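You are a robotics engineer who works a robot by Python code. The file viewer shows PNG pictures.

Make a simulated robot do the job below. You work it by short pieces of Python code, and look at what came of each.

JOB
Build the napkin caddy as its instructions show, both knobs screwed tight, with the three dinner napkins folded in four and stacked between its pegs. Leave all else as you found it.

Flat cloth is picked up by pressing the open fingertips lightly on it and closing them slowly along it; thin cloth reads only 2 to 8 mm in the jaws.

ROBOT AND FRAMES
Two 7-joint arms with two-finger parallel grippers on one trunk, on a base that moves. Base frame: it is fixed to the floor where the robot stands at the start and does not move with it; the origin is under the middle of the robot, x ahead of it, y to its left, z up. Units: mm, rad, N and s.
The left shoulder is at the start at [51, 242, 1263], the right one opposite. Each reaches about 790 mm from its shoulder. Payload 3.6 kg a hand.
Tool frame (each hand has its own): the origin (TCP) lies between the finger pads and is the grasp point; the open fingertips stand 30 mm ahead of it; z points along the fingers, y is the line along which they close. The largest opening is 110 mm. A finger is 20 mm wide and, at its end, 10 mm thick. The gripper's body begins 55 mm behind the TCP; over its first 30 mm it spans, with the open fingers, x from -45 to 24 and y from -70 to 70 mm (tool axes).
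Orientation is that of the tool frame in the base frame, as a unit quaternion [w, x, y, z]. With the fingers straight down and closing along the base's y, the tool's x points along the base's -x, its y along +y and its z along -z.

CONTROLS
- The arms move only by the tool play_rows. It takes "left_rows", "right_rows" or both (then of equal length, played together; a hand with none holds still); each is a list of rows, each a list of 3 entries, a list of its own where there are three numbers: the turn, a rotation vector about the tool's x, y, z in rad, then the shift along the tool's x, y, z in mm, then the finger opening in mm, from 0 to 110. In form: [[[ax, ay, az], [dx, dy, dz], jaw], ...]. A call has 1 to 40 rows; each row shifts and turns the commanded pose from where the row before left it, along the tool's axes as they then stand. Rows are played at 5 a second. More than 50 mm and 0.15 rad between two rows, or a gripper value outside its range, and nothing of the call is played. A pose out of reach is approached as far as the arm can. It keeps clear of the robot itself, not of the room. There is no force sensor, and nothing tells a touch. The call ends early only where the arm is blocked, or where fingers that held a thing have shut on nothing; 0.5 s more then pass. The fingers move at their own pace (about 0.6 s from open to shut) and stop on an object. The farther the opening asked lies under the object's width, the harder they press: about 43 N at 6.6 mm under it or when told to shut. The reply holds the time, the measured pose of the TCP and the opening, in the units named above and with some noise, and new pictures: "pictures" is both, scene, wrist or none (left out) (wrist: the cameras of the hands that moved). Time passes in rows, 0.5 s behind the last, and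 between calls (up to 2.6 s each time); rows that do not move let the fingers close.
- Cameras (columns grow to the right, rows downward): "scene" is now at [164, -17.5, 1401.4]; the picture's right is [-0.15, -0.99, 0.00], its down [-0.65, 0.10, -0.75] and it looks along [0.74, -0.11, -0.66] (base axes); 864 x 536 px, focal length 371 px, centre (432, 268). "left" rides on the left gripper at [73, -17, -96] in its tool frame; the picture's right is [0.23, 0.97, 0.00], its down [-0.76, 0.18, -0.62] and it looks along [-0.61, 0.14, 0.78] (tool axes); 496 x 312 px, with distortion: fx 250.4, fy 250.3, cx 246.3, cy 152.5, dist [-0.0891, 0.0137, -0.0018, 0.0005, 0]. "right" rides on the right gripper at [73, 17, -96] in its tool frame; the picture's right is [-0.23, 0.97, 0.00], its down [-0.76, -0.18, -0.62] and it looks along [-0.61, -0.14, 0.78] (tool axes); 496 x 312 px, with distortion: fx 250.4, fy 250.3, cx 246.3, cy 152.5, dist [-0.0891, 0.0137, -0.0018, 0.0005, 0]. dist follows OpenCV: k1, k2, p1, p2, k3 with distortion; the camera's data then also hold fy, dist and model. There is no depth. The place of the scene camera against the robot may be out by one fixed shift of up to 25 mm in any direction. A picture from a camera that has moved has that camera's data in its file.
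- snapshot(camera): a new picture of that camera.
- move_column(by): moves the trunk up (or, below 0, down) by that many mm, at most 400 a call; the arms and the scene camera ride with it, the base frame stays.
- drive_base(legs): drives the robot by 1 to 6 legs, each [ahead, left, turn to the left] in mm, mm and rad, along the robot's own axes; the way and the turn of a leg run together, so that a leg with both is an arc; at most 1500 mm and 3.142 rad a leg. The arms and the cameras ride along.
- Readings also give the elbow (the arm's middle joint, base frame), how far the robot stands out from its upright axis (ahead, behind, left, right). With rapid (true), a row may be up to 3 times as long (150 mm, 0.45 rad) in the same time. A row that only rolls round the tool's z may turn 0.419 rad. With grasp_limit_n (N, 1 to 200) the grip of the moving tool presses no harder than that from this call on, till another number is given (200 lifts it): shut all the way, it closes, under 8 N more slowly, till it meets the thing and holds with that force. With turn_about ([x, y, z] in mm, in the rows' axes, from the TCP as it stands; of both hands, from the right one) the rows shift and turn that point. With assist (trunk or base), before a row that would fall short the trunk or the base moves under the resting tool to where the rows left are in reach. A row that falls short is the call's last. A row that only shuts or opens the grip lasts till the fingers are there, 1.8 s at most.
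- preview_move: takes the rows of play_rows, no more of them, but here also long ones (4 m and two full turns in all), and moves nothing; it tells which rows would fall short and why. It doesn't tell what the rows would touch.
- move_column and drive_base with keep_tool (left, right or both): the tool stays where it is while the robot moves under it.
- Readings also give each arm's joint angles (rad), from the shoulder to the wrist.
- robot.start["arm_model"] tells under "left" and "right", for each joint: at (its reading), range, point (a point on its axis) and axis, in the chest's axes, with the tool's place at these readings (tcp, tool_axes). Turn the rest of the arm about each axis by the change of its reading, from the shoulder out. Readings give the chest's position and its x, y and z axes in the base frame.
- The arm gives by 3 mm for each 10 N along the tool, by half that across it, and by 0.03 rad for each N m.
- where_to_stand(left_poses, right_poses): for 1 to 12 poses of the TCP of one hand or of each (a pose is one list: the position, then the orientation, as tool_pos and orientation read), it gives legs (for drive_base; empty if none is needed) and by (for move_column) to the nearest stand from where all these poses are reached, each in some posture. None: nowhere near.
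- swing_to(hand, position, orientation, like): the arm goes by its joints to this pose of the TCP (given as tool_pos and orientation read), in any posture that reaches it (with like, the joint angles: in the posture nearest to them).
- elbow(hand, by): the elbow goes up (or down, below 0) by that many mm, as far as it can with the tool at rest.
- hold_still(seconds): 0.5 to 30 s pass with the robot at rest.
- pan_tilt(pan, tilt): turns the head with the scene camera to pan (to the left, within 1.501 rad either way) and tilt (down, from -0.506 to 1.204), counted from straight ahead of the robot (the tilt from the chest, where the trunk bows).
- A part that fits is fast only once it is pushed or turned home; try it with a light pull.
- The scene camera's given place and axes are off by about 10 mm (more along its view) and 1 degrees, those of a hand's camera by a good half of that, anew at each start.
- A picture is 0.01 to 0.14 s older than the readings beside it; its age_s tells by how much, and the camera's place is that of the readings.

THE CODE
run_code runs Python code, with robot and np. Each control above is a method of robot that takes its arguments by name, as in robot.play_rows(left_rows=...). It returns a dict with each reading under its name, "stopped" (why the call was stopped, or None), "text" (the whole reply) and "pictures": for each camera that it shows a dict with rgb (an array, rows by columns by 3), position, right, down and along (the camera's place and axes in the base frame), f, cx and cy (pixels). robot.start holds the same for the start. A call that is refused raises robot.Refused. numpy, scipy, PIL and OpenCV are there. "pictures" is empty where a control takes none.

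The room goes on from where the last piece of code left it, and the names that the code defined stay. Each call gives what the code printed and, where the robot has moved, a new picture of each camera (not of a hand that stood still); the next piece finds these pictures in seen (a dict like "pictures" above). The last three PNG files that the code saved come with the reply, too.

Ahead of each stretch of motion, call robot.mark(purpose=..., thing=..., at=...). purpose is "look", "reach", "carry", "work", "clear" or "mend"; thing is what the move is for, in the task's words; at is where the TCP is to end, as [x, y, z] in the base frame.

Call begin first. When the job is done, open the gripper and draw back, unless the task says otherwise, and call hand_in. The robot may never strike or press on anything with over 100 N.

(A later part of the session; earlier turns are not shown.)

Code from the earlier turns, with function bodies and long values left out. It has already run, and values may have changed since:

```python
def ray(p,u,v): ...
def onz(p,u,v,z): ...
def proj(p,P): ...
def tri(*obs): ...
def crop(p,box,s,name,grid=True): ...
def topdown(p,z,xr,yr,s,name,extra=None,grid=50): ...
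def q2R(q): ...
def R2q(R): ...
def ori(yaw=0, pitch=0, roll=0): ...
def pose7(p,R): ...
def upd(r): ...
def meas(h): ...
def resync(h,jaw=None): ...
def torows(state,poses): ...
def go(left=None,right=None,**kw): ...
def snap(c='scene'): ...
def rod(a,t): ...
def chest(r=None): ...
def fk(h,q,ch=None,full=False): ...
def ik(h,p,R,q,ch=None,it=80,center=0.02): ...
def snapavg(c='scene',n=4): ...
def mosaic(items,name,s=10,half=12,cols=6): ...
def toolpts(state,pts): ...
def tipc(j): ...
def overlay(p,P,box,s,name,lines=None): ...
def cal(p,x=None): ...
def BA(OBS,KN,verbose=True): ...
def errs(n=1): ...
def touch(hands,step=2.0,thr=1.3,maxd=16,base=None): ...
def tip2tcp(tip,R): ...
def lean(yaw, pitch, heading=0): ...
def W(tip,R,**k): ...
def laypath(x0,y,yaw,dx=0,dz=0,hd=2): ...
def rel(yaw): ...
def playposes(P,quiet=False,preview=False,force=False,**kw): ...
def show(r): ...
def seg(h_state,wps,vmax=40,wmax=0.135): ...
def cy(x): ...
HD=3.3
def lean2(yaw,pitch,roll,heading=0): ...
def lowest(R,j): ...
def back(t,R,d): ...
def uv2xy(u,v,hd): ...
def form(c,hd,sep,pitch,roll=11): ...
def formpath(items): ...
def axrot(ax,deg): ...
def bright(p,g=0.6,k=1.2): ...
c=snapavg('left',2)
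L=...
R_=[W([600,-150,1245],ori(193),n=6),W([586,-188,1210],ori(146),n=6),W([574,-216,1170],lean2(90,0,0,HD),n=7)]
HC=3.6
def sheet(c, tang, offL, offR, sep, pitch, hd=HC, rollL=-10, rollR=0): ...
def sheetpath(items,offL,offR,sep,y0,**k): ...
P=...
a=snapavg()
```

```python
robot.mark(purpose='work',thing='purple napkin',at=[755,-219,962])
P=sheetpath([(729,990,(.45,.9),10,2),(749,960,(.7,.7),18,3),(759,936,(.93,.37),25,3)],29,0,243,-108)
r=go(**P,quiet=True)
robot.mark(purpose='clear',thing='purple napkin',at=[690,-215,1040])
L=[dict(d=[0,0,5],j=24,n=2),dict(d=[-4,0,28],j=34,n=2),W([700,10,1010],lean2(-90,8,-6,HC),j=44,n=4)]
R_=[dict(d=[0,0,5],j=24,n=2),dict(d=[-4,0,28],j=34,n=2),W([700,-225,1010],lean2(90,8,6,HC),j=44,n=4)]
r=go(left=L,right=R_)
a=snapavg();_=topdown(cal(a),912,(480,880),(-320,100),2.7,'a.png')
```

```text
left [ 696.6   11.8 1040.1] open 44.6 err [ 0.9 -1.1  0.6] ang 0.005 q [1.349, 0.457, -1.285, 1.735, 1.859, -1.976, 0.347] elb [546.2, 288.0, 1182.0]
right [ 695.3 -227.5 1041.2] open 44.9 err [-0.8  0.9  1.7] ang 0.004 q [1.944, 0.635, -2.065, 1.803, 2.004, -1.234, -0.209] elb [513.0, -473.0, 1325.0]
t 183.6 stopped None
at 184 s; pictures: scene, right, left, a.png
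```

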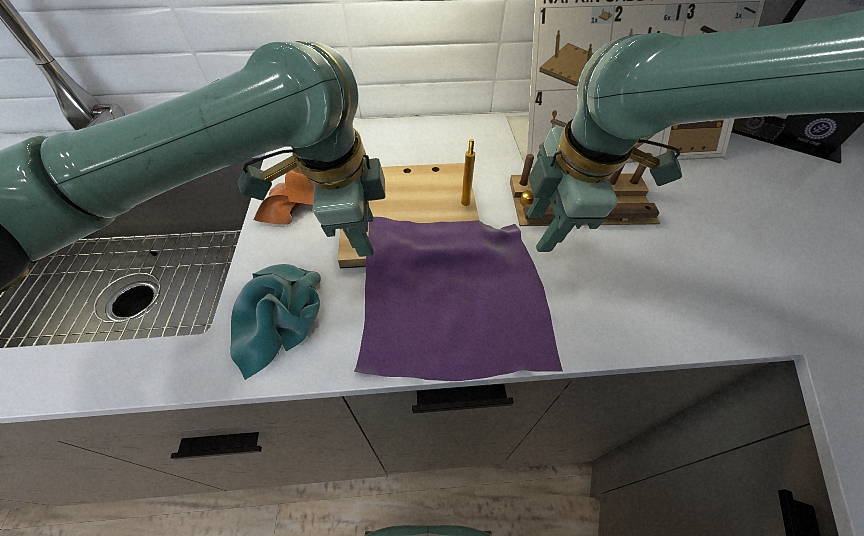

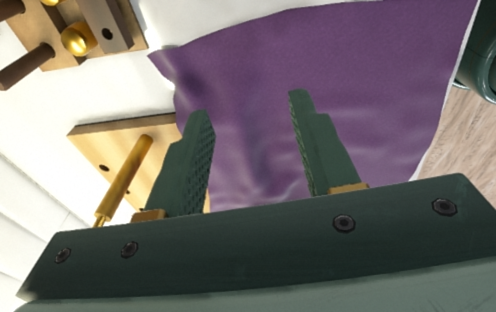

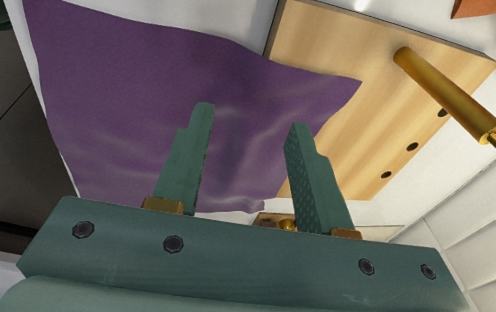

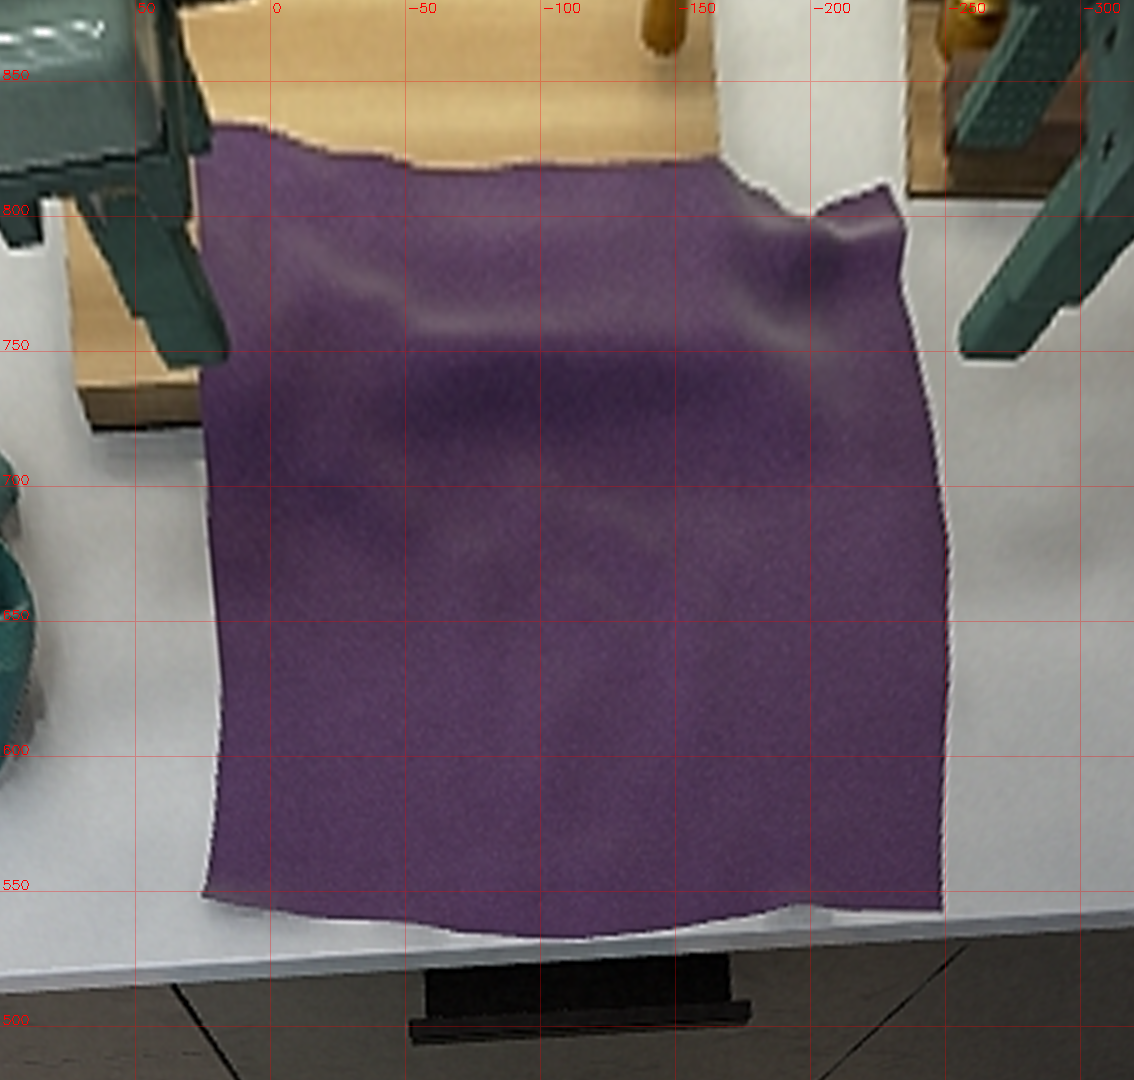

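```python
robot.mark(purpose='reach',thing='purple napkin',at=[681,-205,942])
L=[dict(p=[678,-23,975],R=ori(-89),j=42,n=3),dict(p=[677,-24,952],n=2),dict(p=[677,-24,943.8],n=2)]
R_=[dict(p=[682,-207,975],R=ori(91),j=42,n=3),dict(p=[681,-206,951],n=2),dict(p=[681,-206,942],n=2)]
r=go(left=L,right=R_)
robot.mark(purpose='work',thing='purple napkin',at=[681,-205,942])
r=go(left=[dict(j=6,n=6),dict(j=0,n=1)],right=[dict(j=6,n=6),dict(j=0,n=1)])
```

```text
left [678.1 -25.1 945.7] open 41.6 err [ 1.1 -1.1  1.9] ang 0.008 q [1.237, 0.281, -1.395, 1.51, 1.791, -1.946, 0.281] elb [547.9, 234.0, 1140.0]
right [ 681.  -205.6  943.4] open 41.9 err [0.  0.4 1.4] ang 0.004 q [1.778, 0.433, -2.159, 1.635, 1.99, -1.21, -0.127] elb [548.0, -418.0, 1279.9]
t 185.3 stopped None
left [677.8 -25.9 945.4] open 1.8 err [ 0.8 -1.9  1.6] ang 0.008 q [1.237, 0.279, -1.393, 1.51, 1.792, -1.944, 0.278] elb [547.9, 234.0, 1140.0]
right [ 680.5 -206.1  943.5] open 0.0 err [-0.5 -0.1  1.5] ang 0.005 q [1.778, 0.436, -2.159, 1.637, 1.991, -1.211, -0.129] elb [548.0, -418.0, 1279.9]
t 188.3 stopped None
at 188 s; pictures: scene, right, left
```

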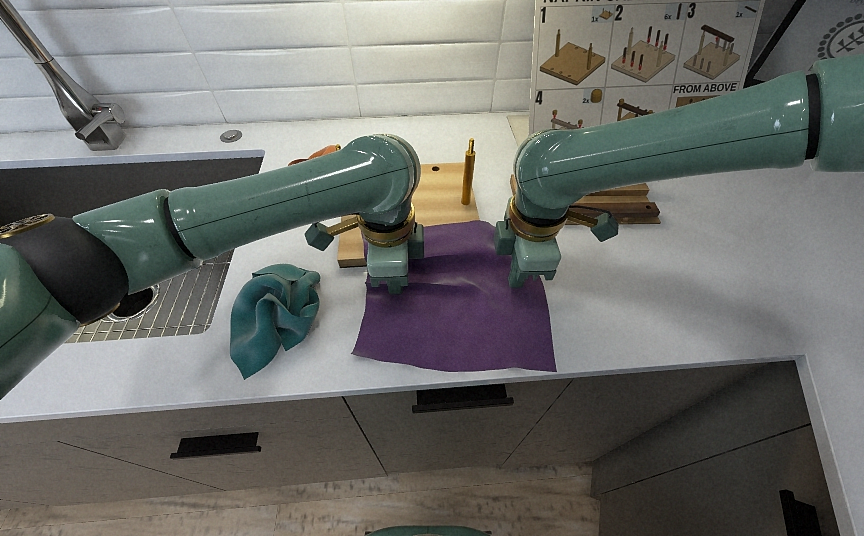

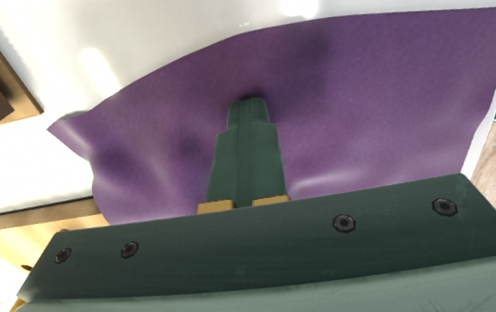

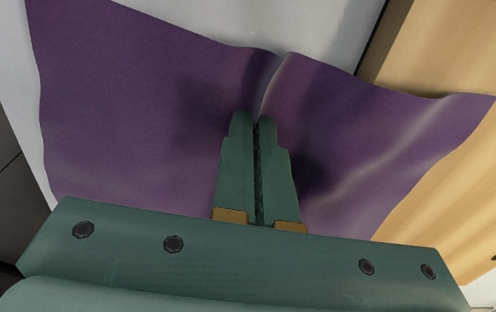

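```python
robot.mark(purpose='mend',thing='purple napkin',at=[681,-203,940])
r=go(right=[dict(d=[0,0,6],n=1),dict(d=[0,2,0],j=44,n=2),dict(n=1),dict(p=[681,-203,940],n=2)])
r=go(right=[dict(j=8,n=6),dict(j=0,n=1)])
```

```text
left [677.6 -26.  945.4] open 1.8 err [ 0.6 -2.   1.6] ang 0.008 q [1.237, 0.279, -1.393, 1.51, 1.791, -1.943, 0.278] elb [547.9, 234.0, 1140.0]
right [ 680.6 -202.5  942.9] open 43.9 err [-0.4  0.5  2.9] ang 0.005 q [1.772, 0.426, -2.154, 1.628, 1.993, -1.215, -0.126] elb [548.9, -414.9, 1279.0]
t 189.9 stopped None
left [677.7 -25.9 945.4] open 1.8 err [ 0.7 -1.9  1.6] ang 0.009 q [1.237, 0.279, -1.393, 1.51, 1.791, -1.944, 0.278] elb [547.9, 234.0, 1140.0]
right [ 680.4 -202.4  942.8] open 1.8 err [-0.6  0.6  2.8] ang 0.009 q [1.772, 0.429, -2.152, 1.637, 1.981, -1.21, -0.12] elb [549.1, -416.1, 1279.0]
t 197.9 stopped None
at 198 s; pictures: scene, right
```

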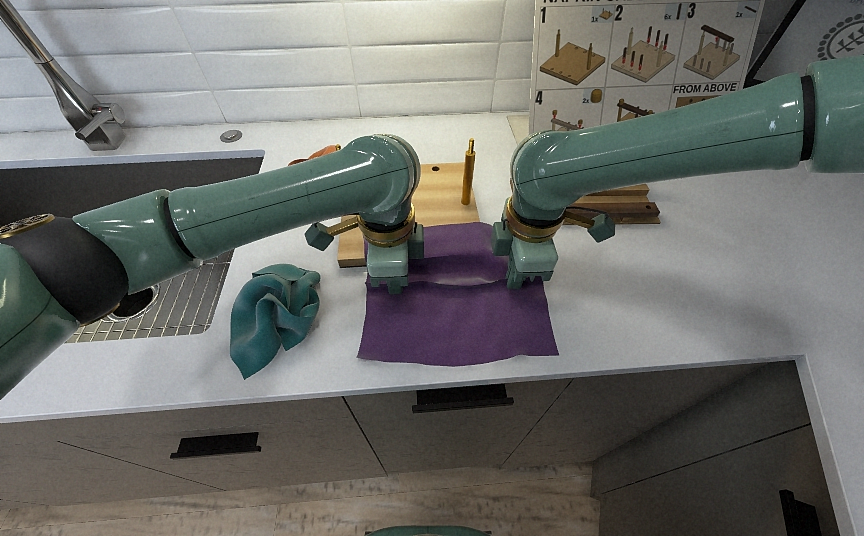

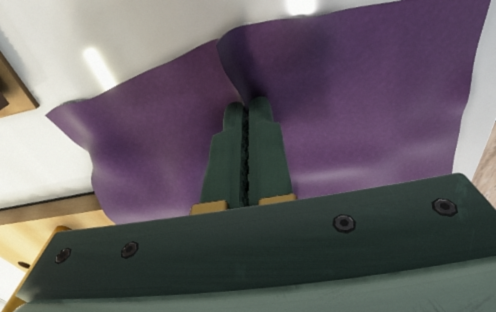

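```python
robot.mark(purpose='work',thing='purple napkin',at=[680,-200,1080])
P=sheetpath([(679,935,(0,1),0,2),(682,1000,(0,1),6,4),(692,1050,(0,1),16,3)],0,0,181,-114,rollL=0,hd=2)
r=go(**P)
a=snapavg(n=2);crop(bright(a),(320,180,600,320),5,'a.png')
```

```text
left [ 681.6  -19.8 1080.7] open 1.8 err [ 1.  -1.7  1.2] ang 0.003 q [1.511, 0.361, -1.395, 1.815, 1.894, -2.089, 0.585] elb [565.0, 257.9, 1223.1]
right [ 686.2 -197.9 1080. ] open 1.8 err [-0.7  1.   1.9] ang 0.005 q [2.103, 0.522, -2.114, 1.927, 1.904, -1.271, 0.101] elb [517.1, -441.9, 1370.1]
t 200.2 stopped None
at 201 s; pictures: scene, right, left, a.png
```

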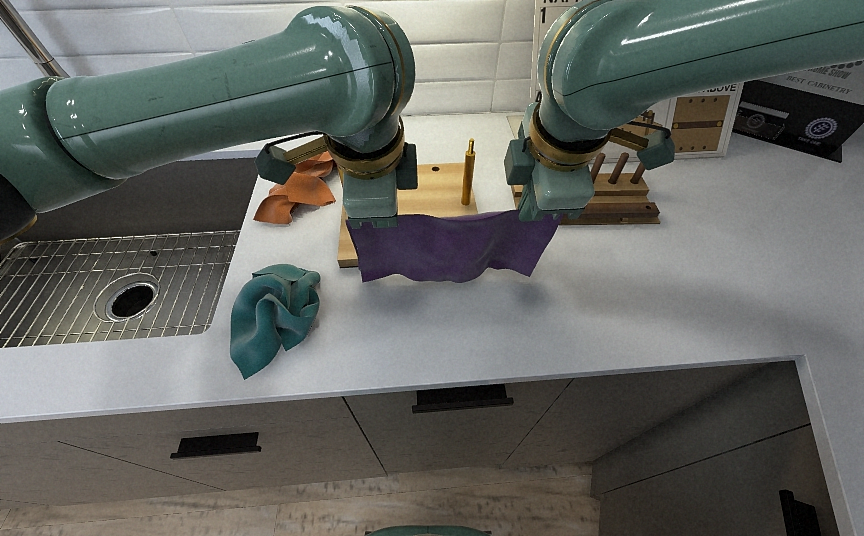

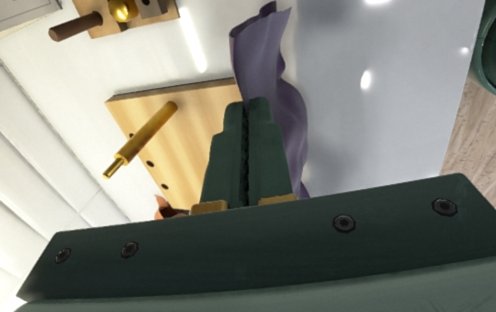

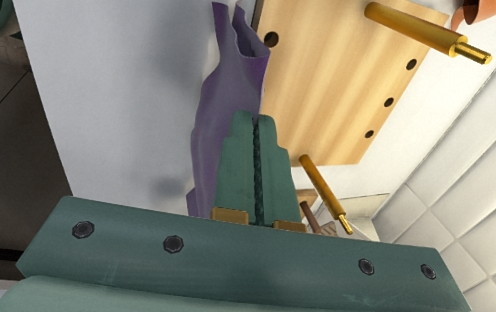

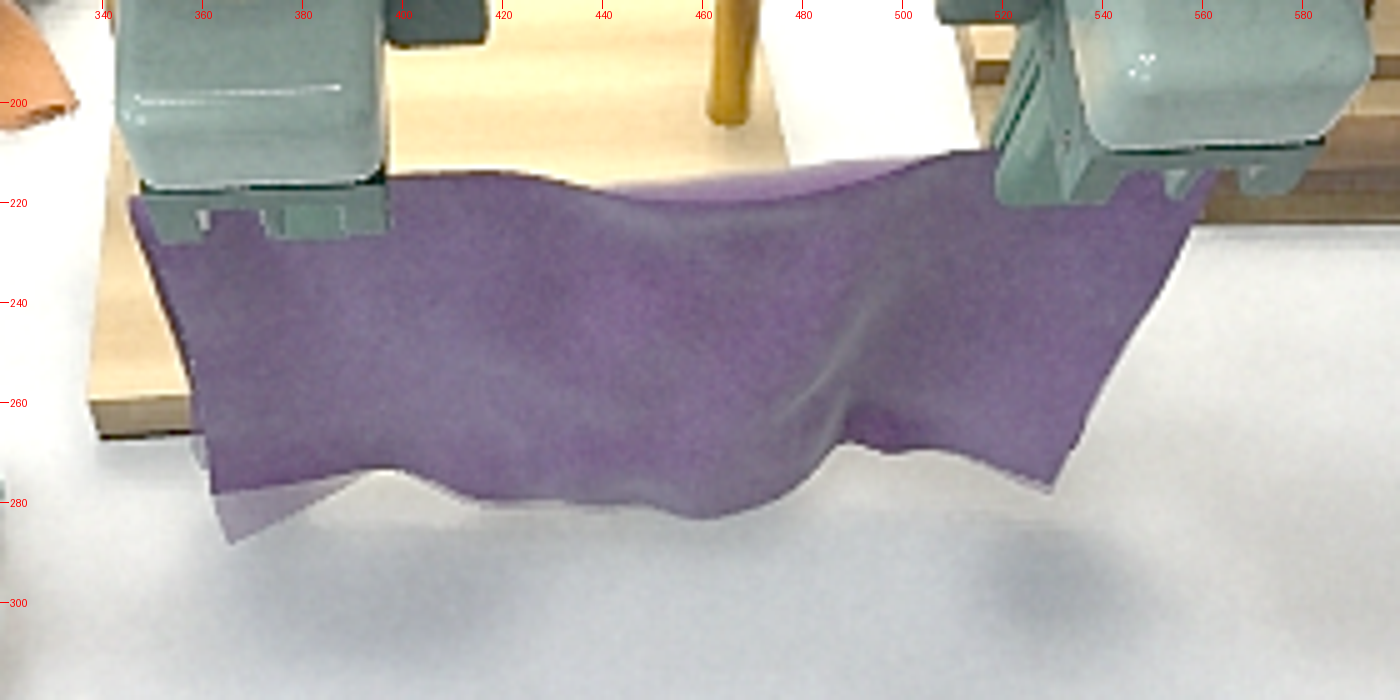

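```python
robot.mark(purpose='work',thing='purple napkin',at=[690,-204,1075])
P=sheetpath([(694,1046,(0,1),18,3)],0,0,189,-114,rollL=0,hd=2)
r=go(**P)
a=snap();crop(bright(a),(320,180,600,320),5,'a.png')
```

```text
left [ 682.   -16.  1075.8] open 1.8 err [ 0.6 -2.   0.6] ang 0.010 q [1.492, 0.38, -1.395, 1.85, 1.836, -2.075, 0.586] elb [562.2, 264.0, 1217.1]
right [ 687.2 -201.2 1075. ] open 1.8 err [-0.8  1.7  1.2] ang 0.004 q [2.094, 0.536, -2.124, 1.953, 1.831, -1.25, 0.133] elb [515.9, -446.0, 1367.0]
t 202.7 stopped None
at 203 s; pictures: scene, right, left, a.png
```

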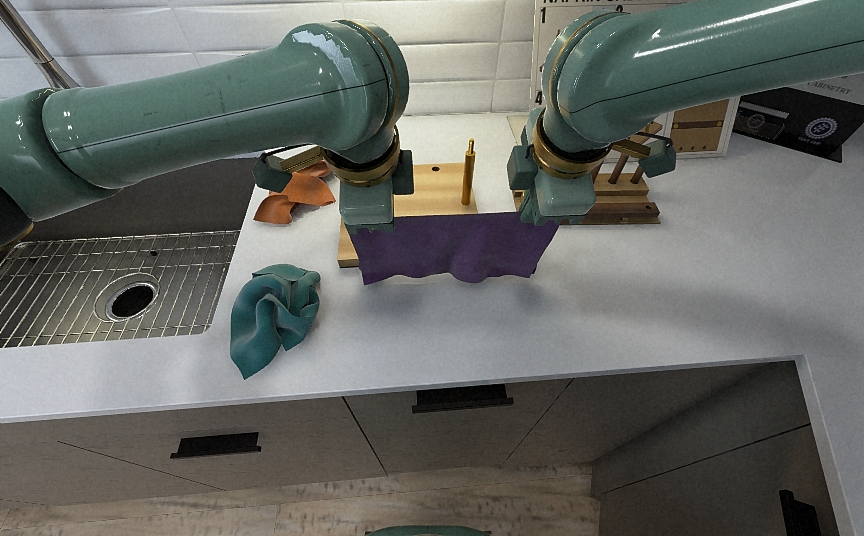

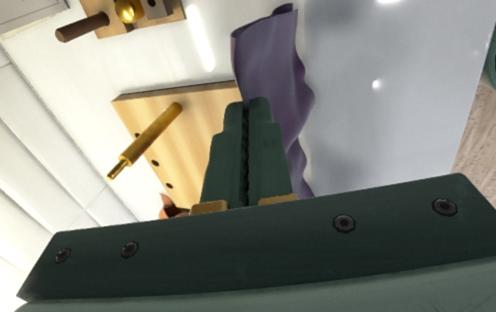

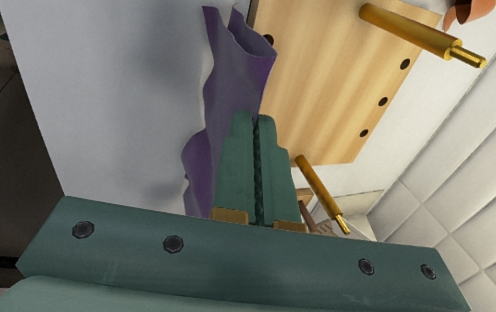

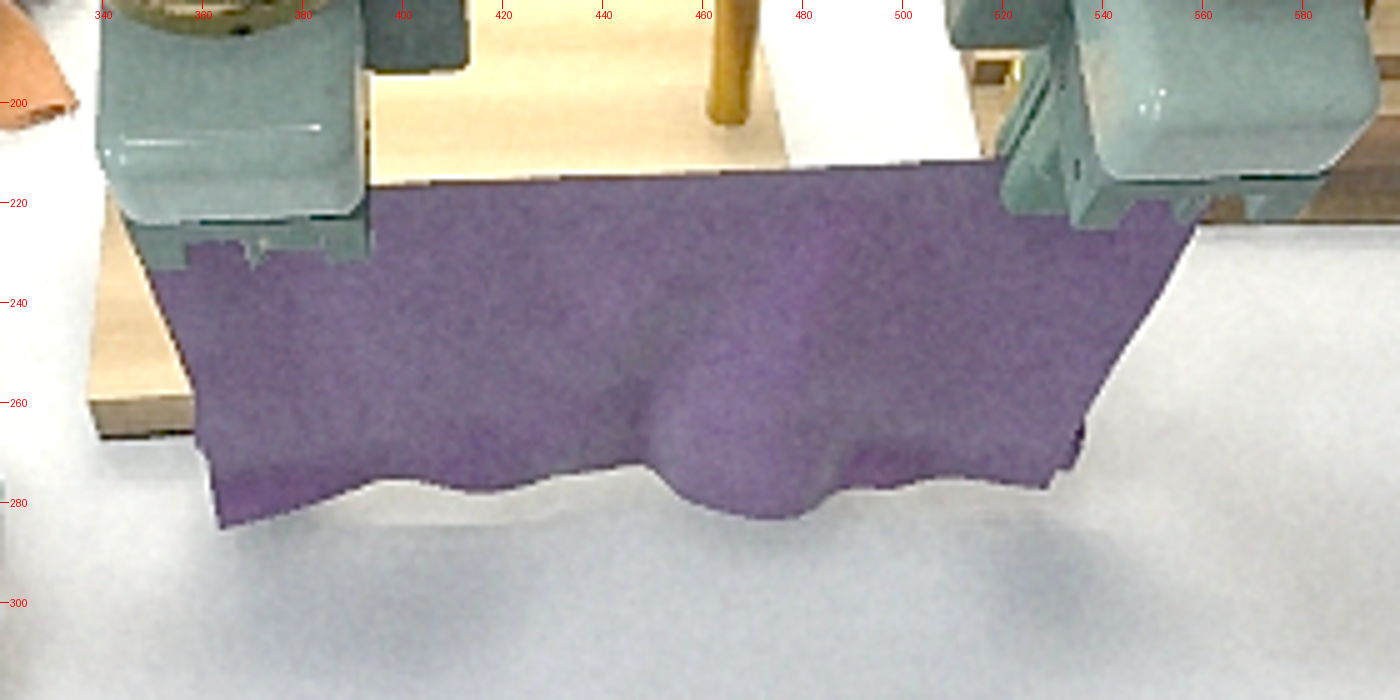

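```python
robot.mark(purpose='work',thing='purple napkin',at=[565,-208,950])
P=sheetpath([(692,1032,(0,1),20,2),(668,1012,(0,1),24,2),(638,984,(0,1),26,3),(606,952,(0,1),26,3),(580,929,(0,1),24,2),(566,924,(0,1),22,2)],0,0,187,-112,rollL=0,hd=3)
r=go(**P)
a=snap();_=topdown(cal(a),915,(500,760),(-300,80),3,'a.png')
```

```text
left [550.6 -22.6 952.9] open 1.8 err [ 0.7 -1.2  0.4] ang 0.011 q [1.241, 0.36, -1.695, 2.203, 1.457, -2.124, 1.056] elb [540.2, 257.9, 1136.9]
right [ 559.3 -207.6  952.1] open 1.8 err [-0.4  0.5  1. ] ang 0.011 q [1.73, 0.597, -2.213, 2.367, 1.166, -1.457, 0.784] elb [526.1, -463.9, 1263.9]
t 206.7 stopped None
Traceback (most recent call last):
  File "code71", line 5, in <module>
    a=snap();_=topdown(cal(a),915,(500,760),(-300,80),3,'a.png')
                       ~~~^^^
  File "code11", line 6, in cal
    x=CAL[p['cam']] if x is None else x
          ~^^^^^^^
KeyError: 'cam'
at 207 s; pictures: scene, right, left
```

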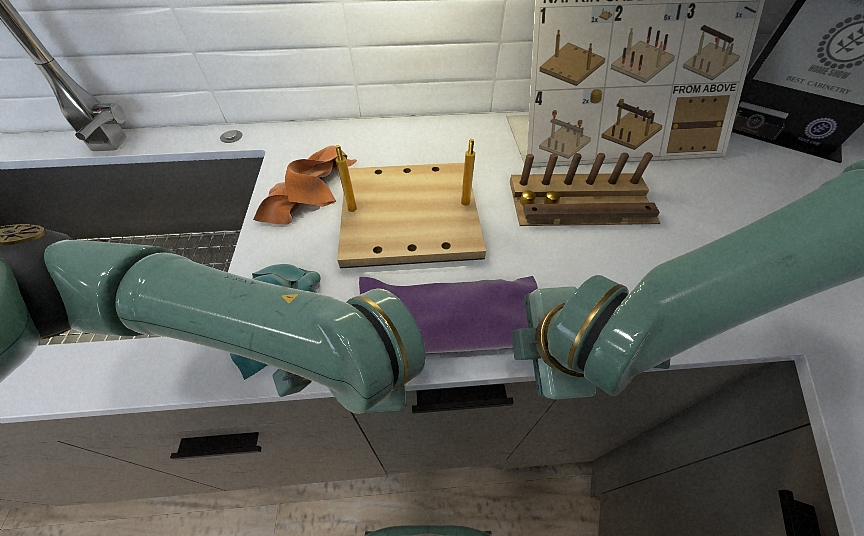

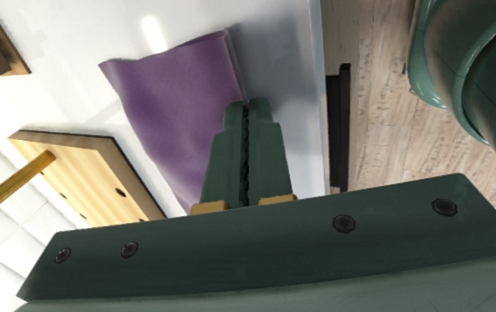

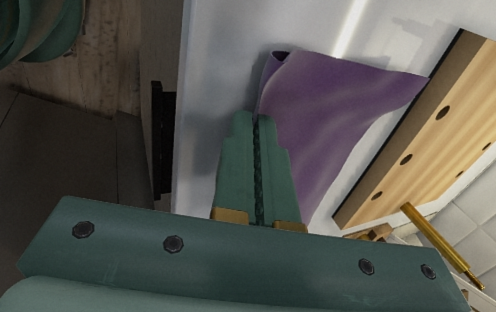

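```python
a=snapavg(n=3);c=snapavg('left',3);b=snapavg('right',3)
crop(bright(a),(340,250,560,370),7,'a.png');crop(bright(c),(240,30,450,200),6,'b.png');crop(bright(b),(80,10,270,170),6,'c.png')
```

```text
at 207 s; pictures: a.png, b.png, c.png
```

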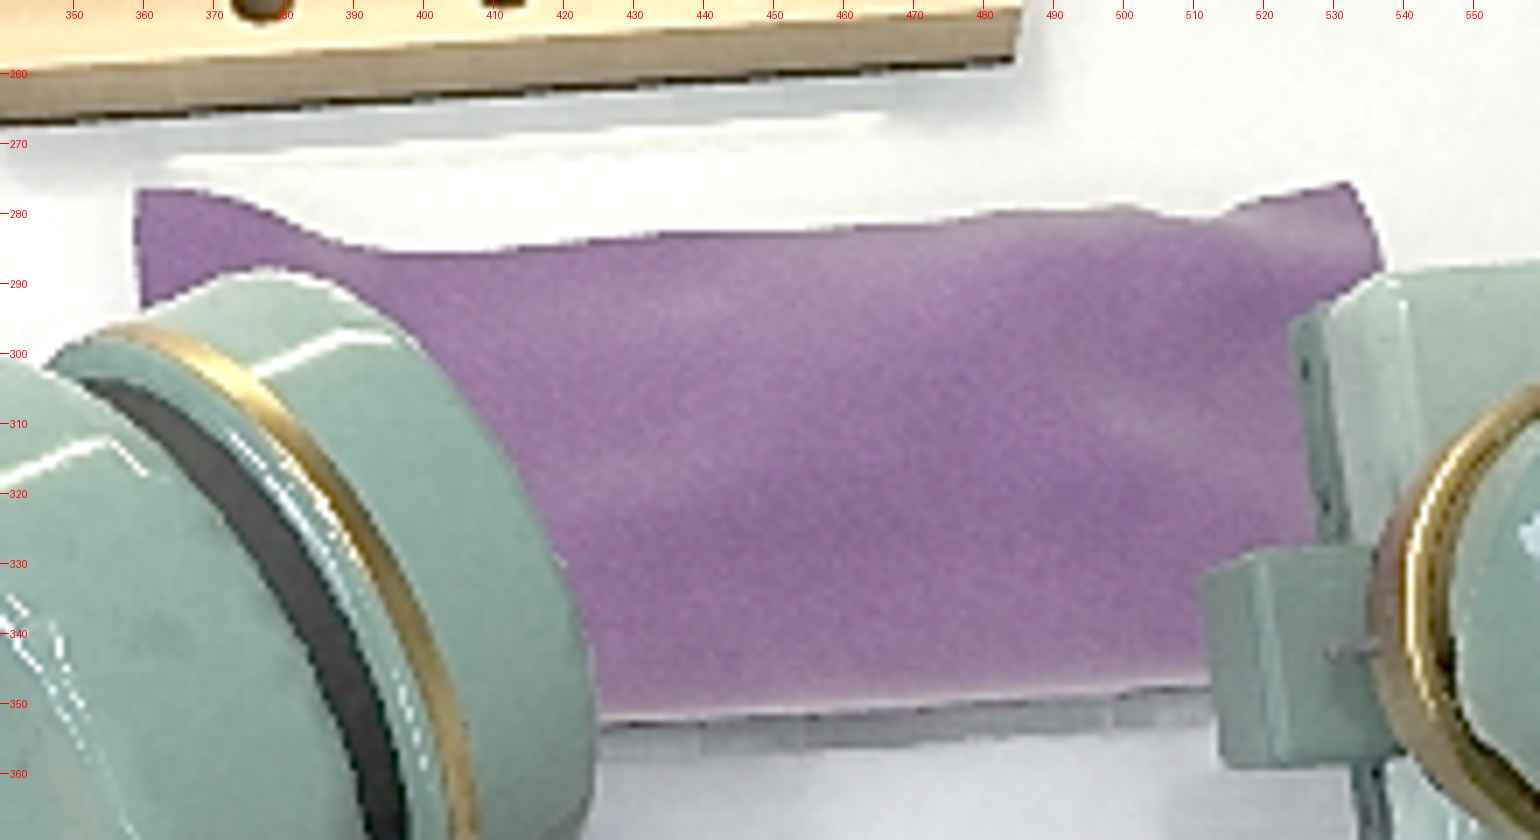

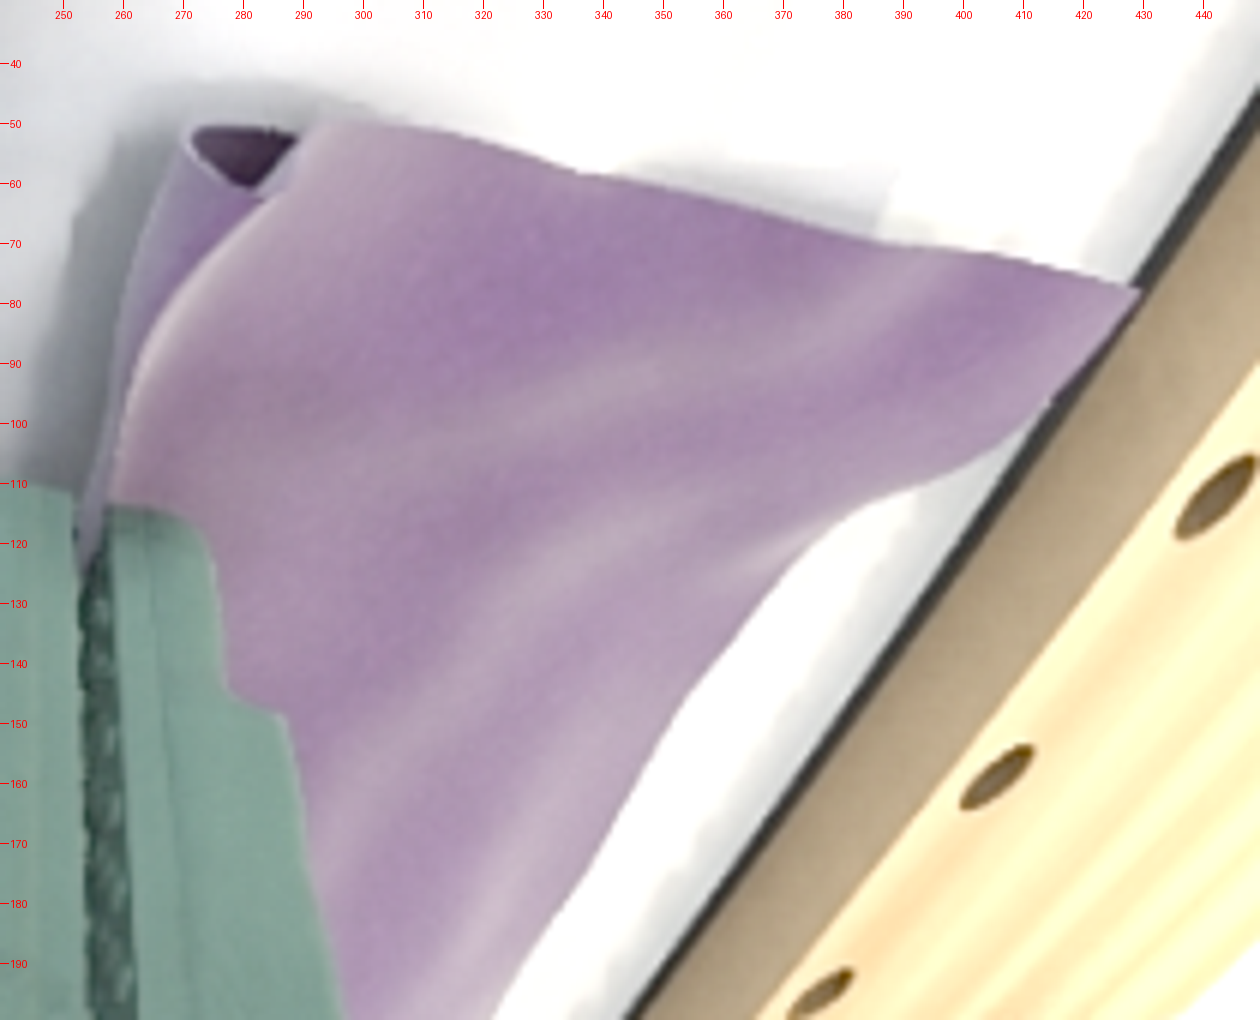

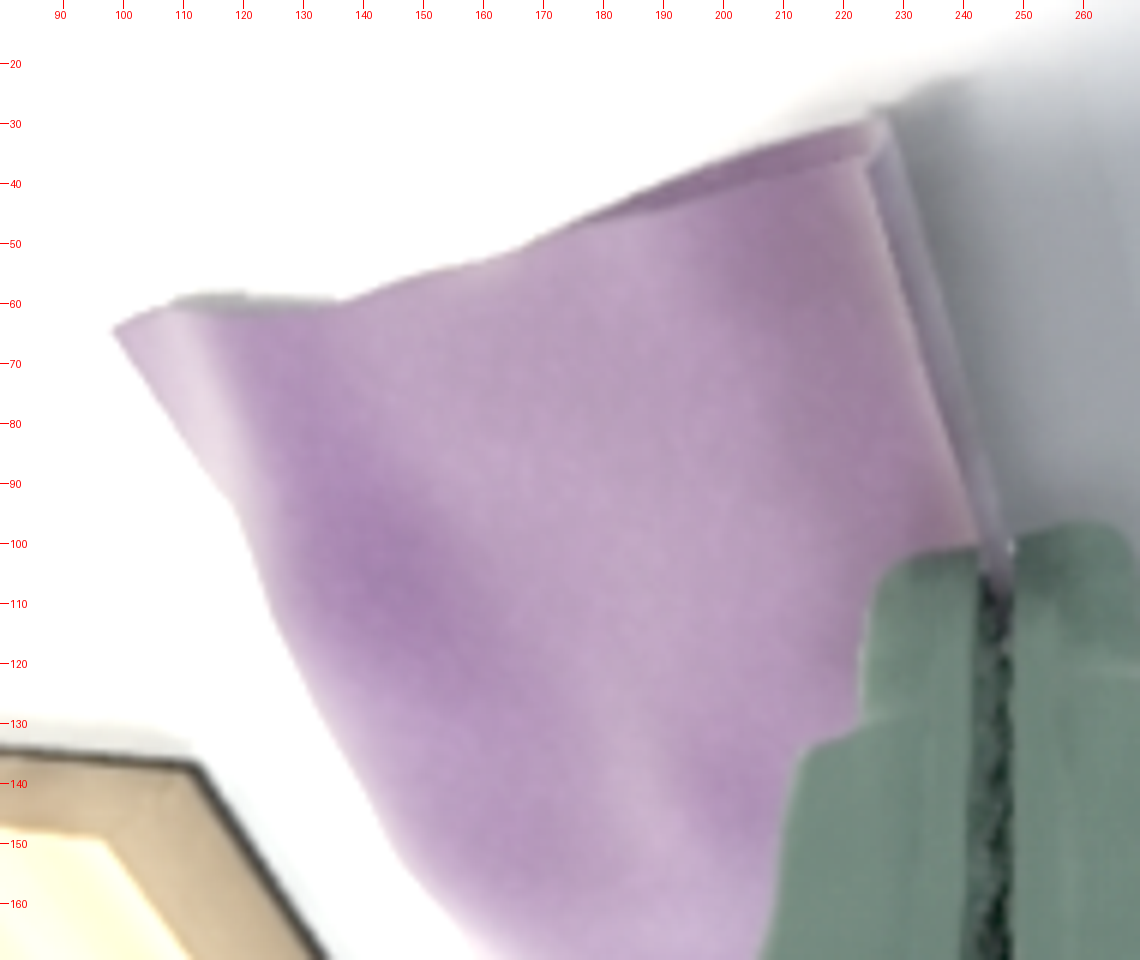

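```python
robot.mark(purpose='mend',thing='purple napkin',at=[682,-200,952])
P=sheetpath([(580,975,(0,1),14,3),(575,1040,(0,1),4,3),(540,1052,(0,1),0,2),(503,1040,(0,1),0,2),(500,1012,(0,1),0,3),(545,1003,(0,1),-4,3),(590,985,(0,1),-10,3),(635,952,(0,1),-16,3),(672,924,(0,1),-20,3)],0,0,187,-112,rollL=0,hd=3)
r=go(**P)
a=snapavg(n=3);c=snapavg('left',3);b=snapavg('right',3)
_=topdown(cal(a),914,(500,760),(-300,80),3,'a.png')
```

```text
left [678.1 -15.4 953.8] open 1.8 err [ 0.7 -1.8  0.9] ang 0.009 q [1.278, 0.202, -1.367, 1.183, 2.21, -2.128, 0.19] elb [556.1, 210.0, 1153.0]
right [ 686.9 -199.4  952.9] open 1.8 err [-0.2  0.9  1.4] ang 0.005 q [1.646, 0.314, -2.016, 1.236, 2.478, -1.67, -0.323] elb [559.9, -380.3, 1247.0]
t 212.1 stopped None
at 212 s; pictures: scene, right, left, a.png
```

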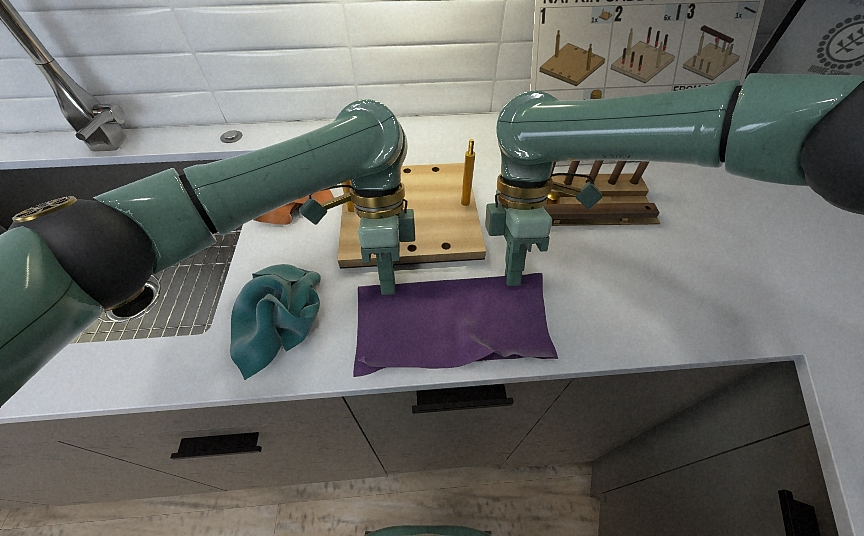

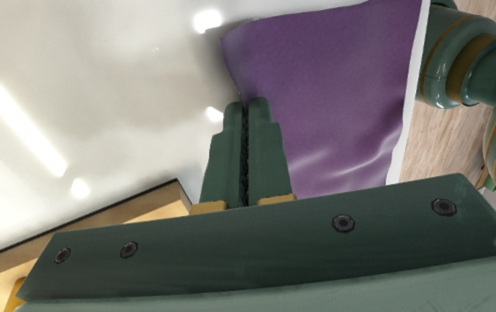

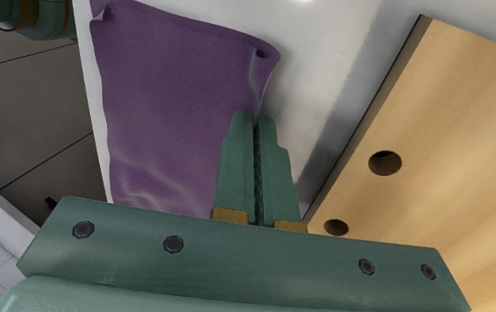

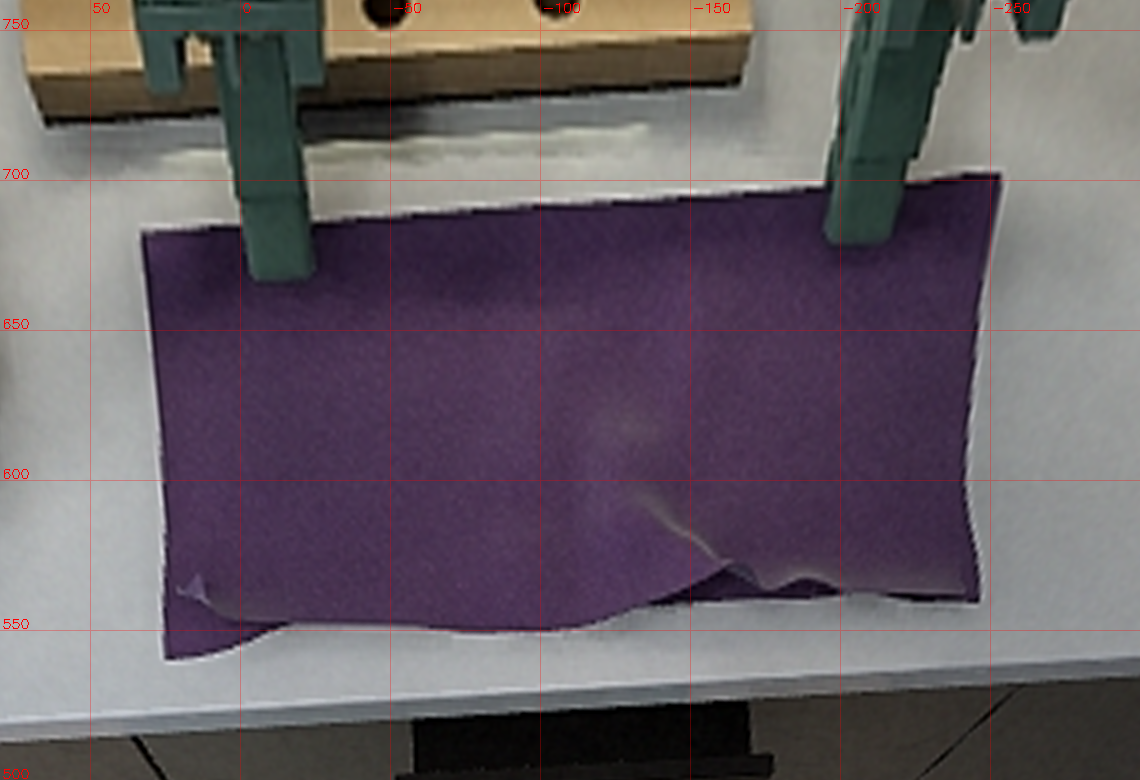

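```python
robot.mark(purpose='clear',thing='purple napkin',at=[690,-200,1000])
r=go(left=[dict(d=[2,0,3],j=16,n=2),dict(d=[14,0,32],j=26,n=2)],right=[dict(d=[2,0,3],j=16,n=2),dict(d=[14,0,32],j=26,n=2)],quiet=True)
H=-87
robot.mark(purpose='reach',thing='purple napkin',at=[570,-111,975])
P=formpath([([655,-108,985],-35,140,0,5,8),([622,-109,965],H,100,0,7,11)])
for h in P:
    for w in P[h]: w['j']=44
r=go(**P)
a=snapavg(n=3);c=snapavg('left',3);b=snapavg('right',3)
_=topdown(cal(a),914,(500,760),(-300,80),3,'a.png')
```

```text
left [ 678.9 -107.5  996. ] open 43.7 err [ 1.3 -1.4  0.9] ang 0.006 q [1.215, -0.068, -1.108, 1.126, 2.009, -2.367, -1.127] elb [548.0, 128.0, 1140.8]
right [ 566.3 -111.7  995.1] open 43.9 err [-0.1  0.2  1.4] ang 0.006 q [2.089, 0.133, -2.267, 2.131, 1.681, -1.026, 2.183] elb [547.9, -328.1, 1376.1]
t 216.5 stopped None
at 217 s; pictures: scene, right, left, a.png
```

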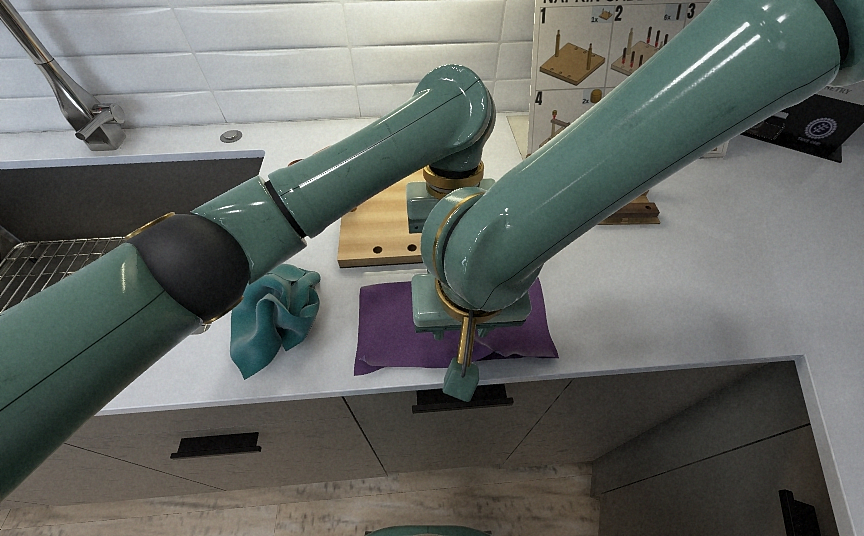

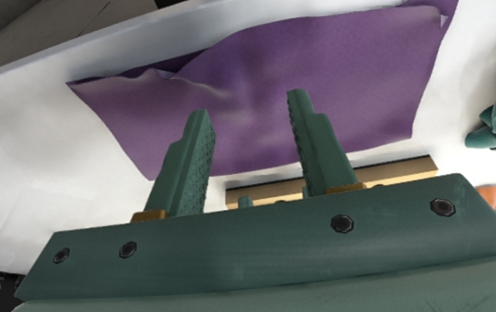

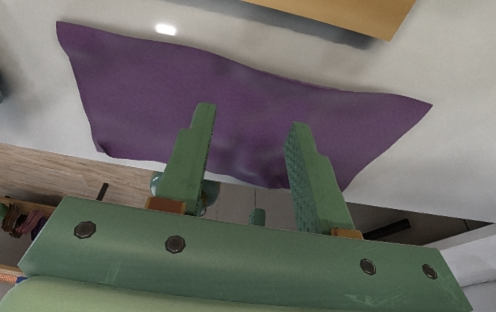

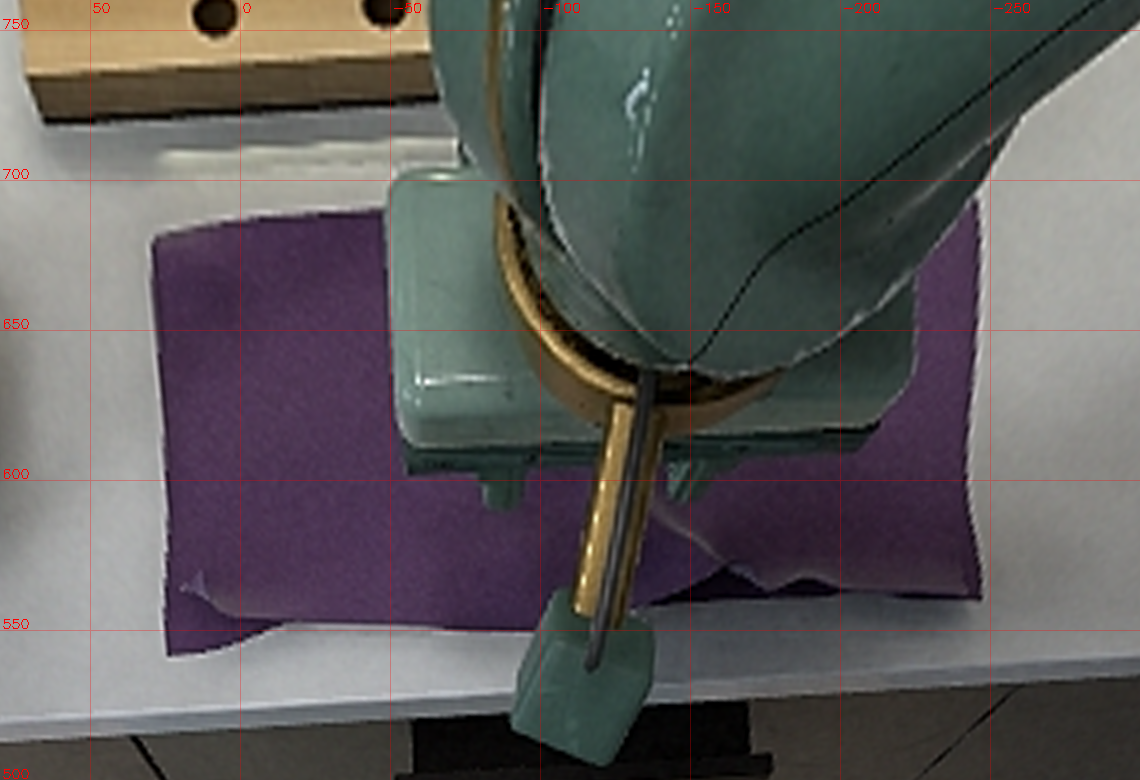

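```python
RL=lean2(-90,0,-10,H);RR=lean2(90,0,10,H)
robot.mark(purpose='reach',thing='purple napkin',at=[569,-111,943])
r=go(left=[W([665,-107,928],RL,n=3),W([665,-107,915.5],RL,n=3)],right=[W([574,-111,926],RR,n=3),W([574,-111,912.9],RR,n=3)])
```

```text
left [ 670.8 -108.6  948.1] open 43.7 err [ 0.6 -1.9  3.1] ang 0.008 q [1.107, -0.072, -1.103, 1.121, 1.82, -2.258, -1.236] elb [533.0, 127.1, 1111.0]
right [ 568.4 -111.2  945.7] open 43.7 err [-0.4  0.1  3.3] ang 0.004 q [1.913, 0.138, -2.281, 2.051, 1.559, -1.065, 2.208] elb [563.2, -330.1, 1322.1]
t 218.1 stopped None
at 218 s; pictures: scene, right, left
```

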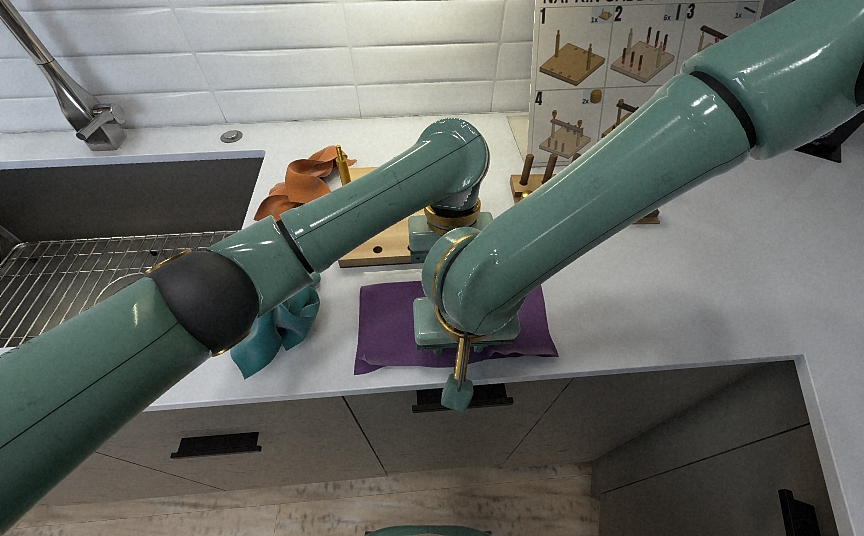

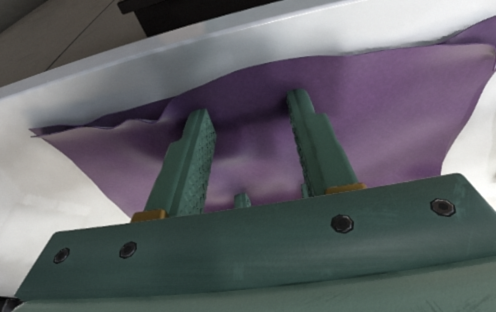

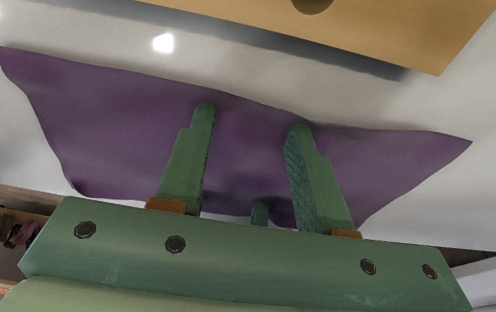

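```python
robot.mark(purpose='work',thing='purple napkin',at=[569,-111,943])
r=go(left=[dict(j=8,n=6),dict(j=0,n=1)],right=[dict(j=8,n=6),dict(j=0,n=1)])
```

```text
left [ 670.8 -108.6  948.3] open 2.8 err [ 0.6 -1.9  3.3] ang 0.009 q [1.107, -0.07, -1.103, 1.127, 1.82, -2.258, -1.23] elb [534.0, 128.0, 1111.0]
right [ 568.4 -111.1  945.8] open 1.8 err [-0.4  0.2  3.4] ang 0.009 q [1.915, 0.136, -2.283, 2.054, 1.553, -1.068, 2.211] elb [563.1, -329.1, 1322.9]
t 221.2 stopped None
at 221 s; pictures: scene, right, left
```

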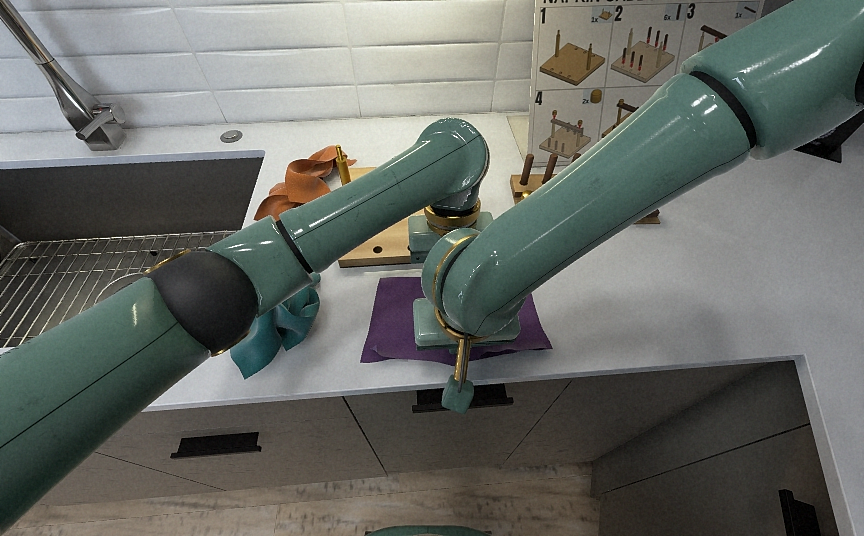

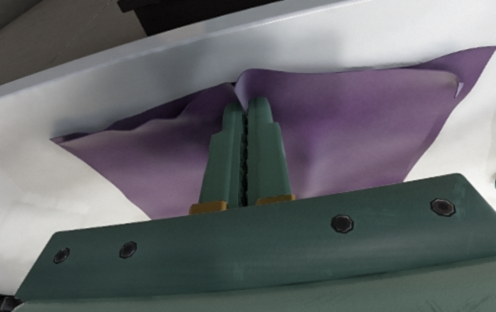

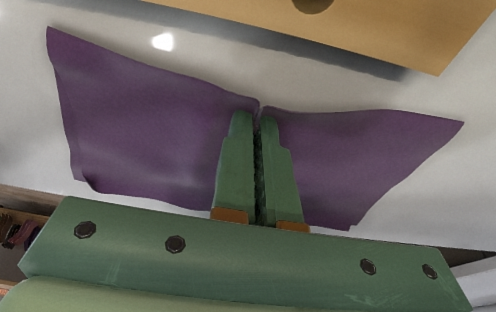

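```python
b=snapavg('right',4);crop(bright(b),(150,40,350,160),7,'a.png');a=snapavg(n=3);_=topdown(cal(a),914,(500,760),(-300,80),3,'b.png')
```

```text
at 221 s; pictures: a.png, b.png
```

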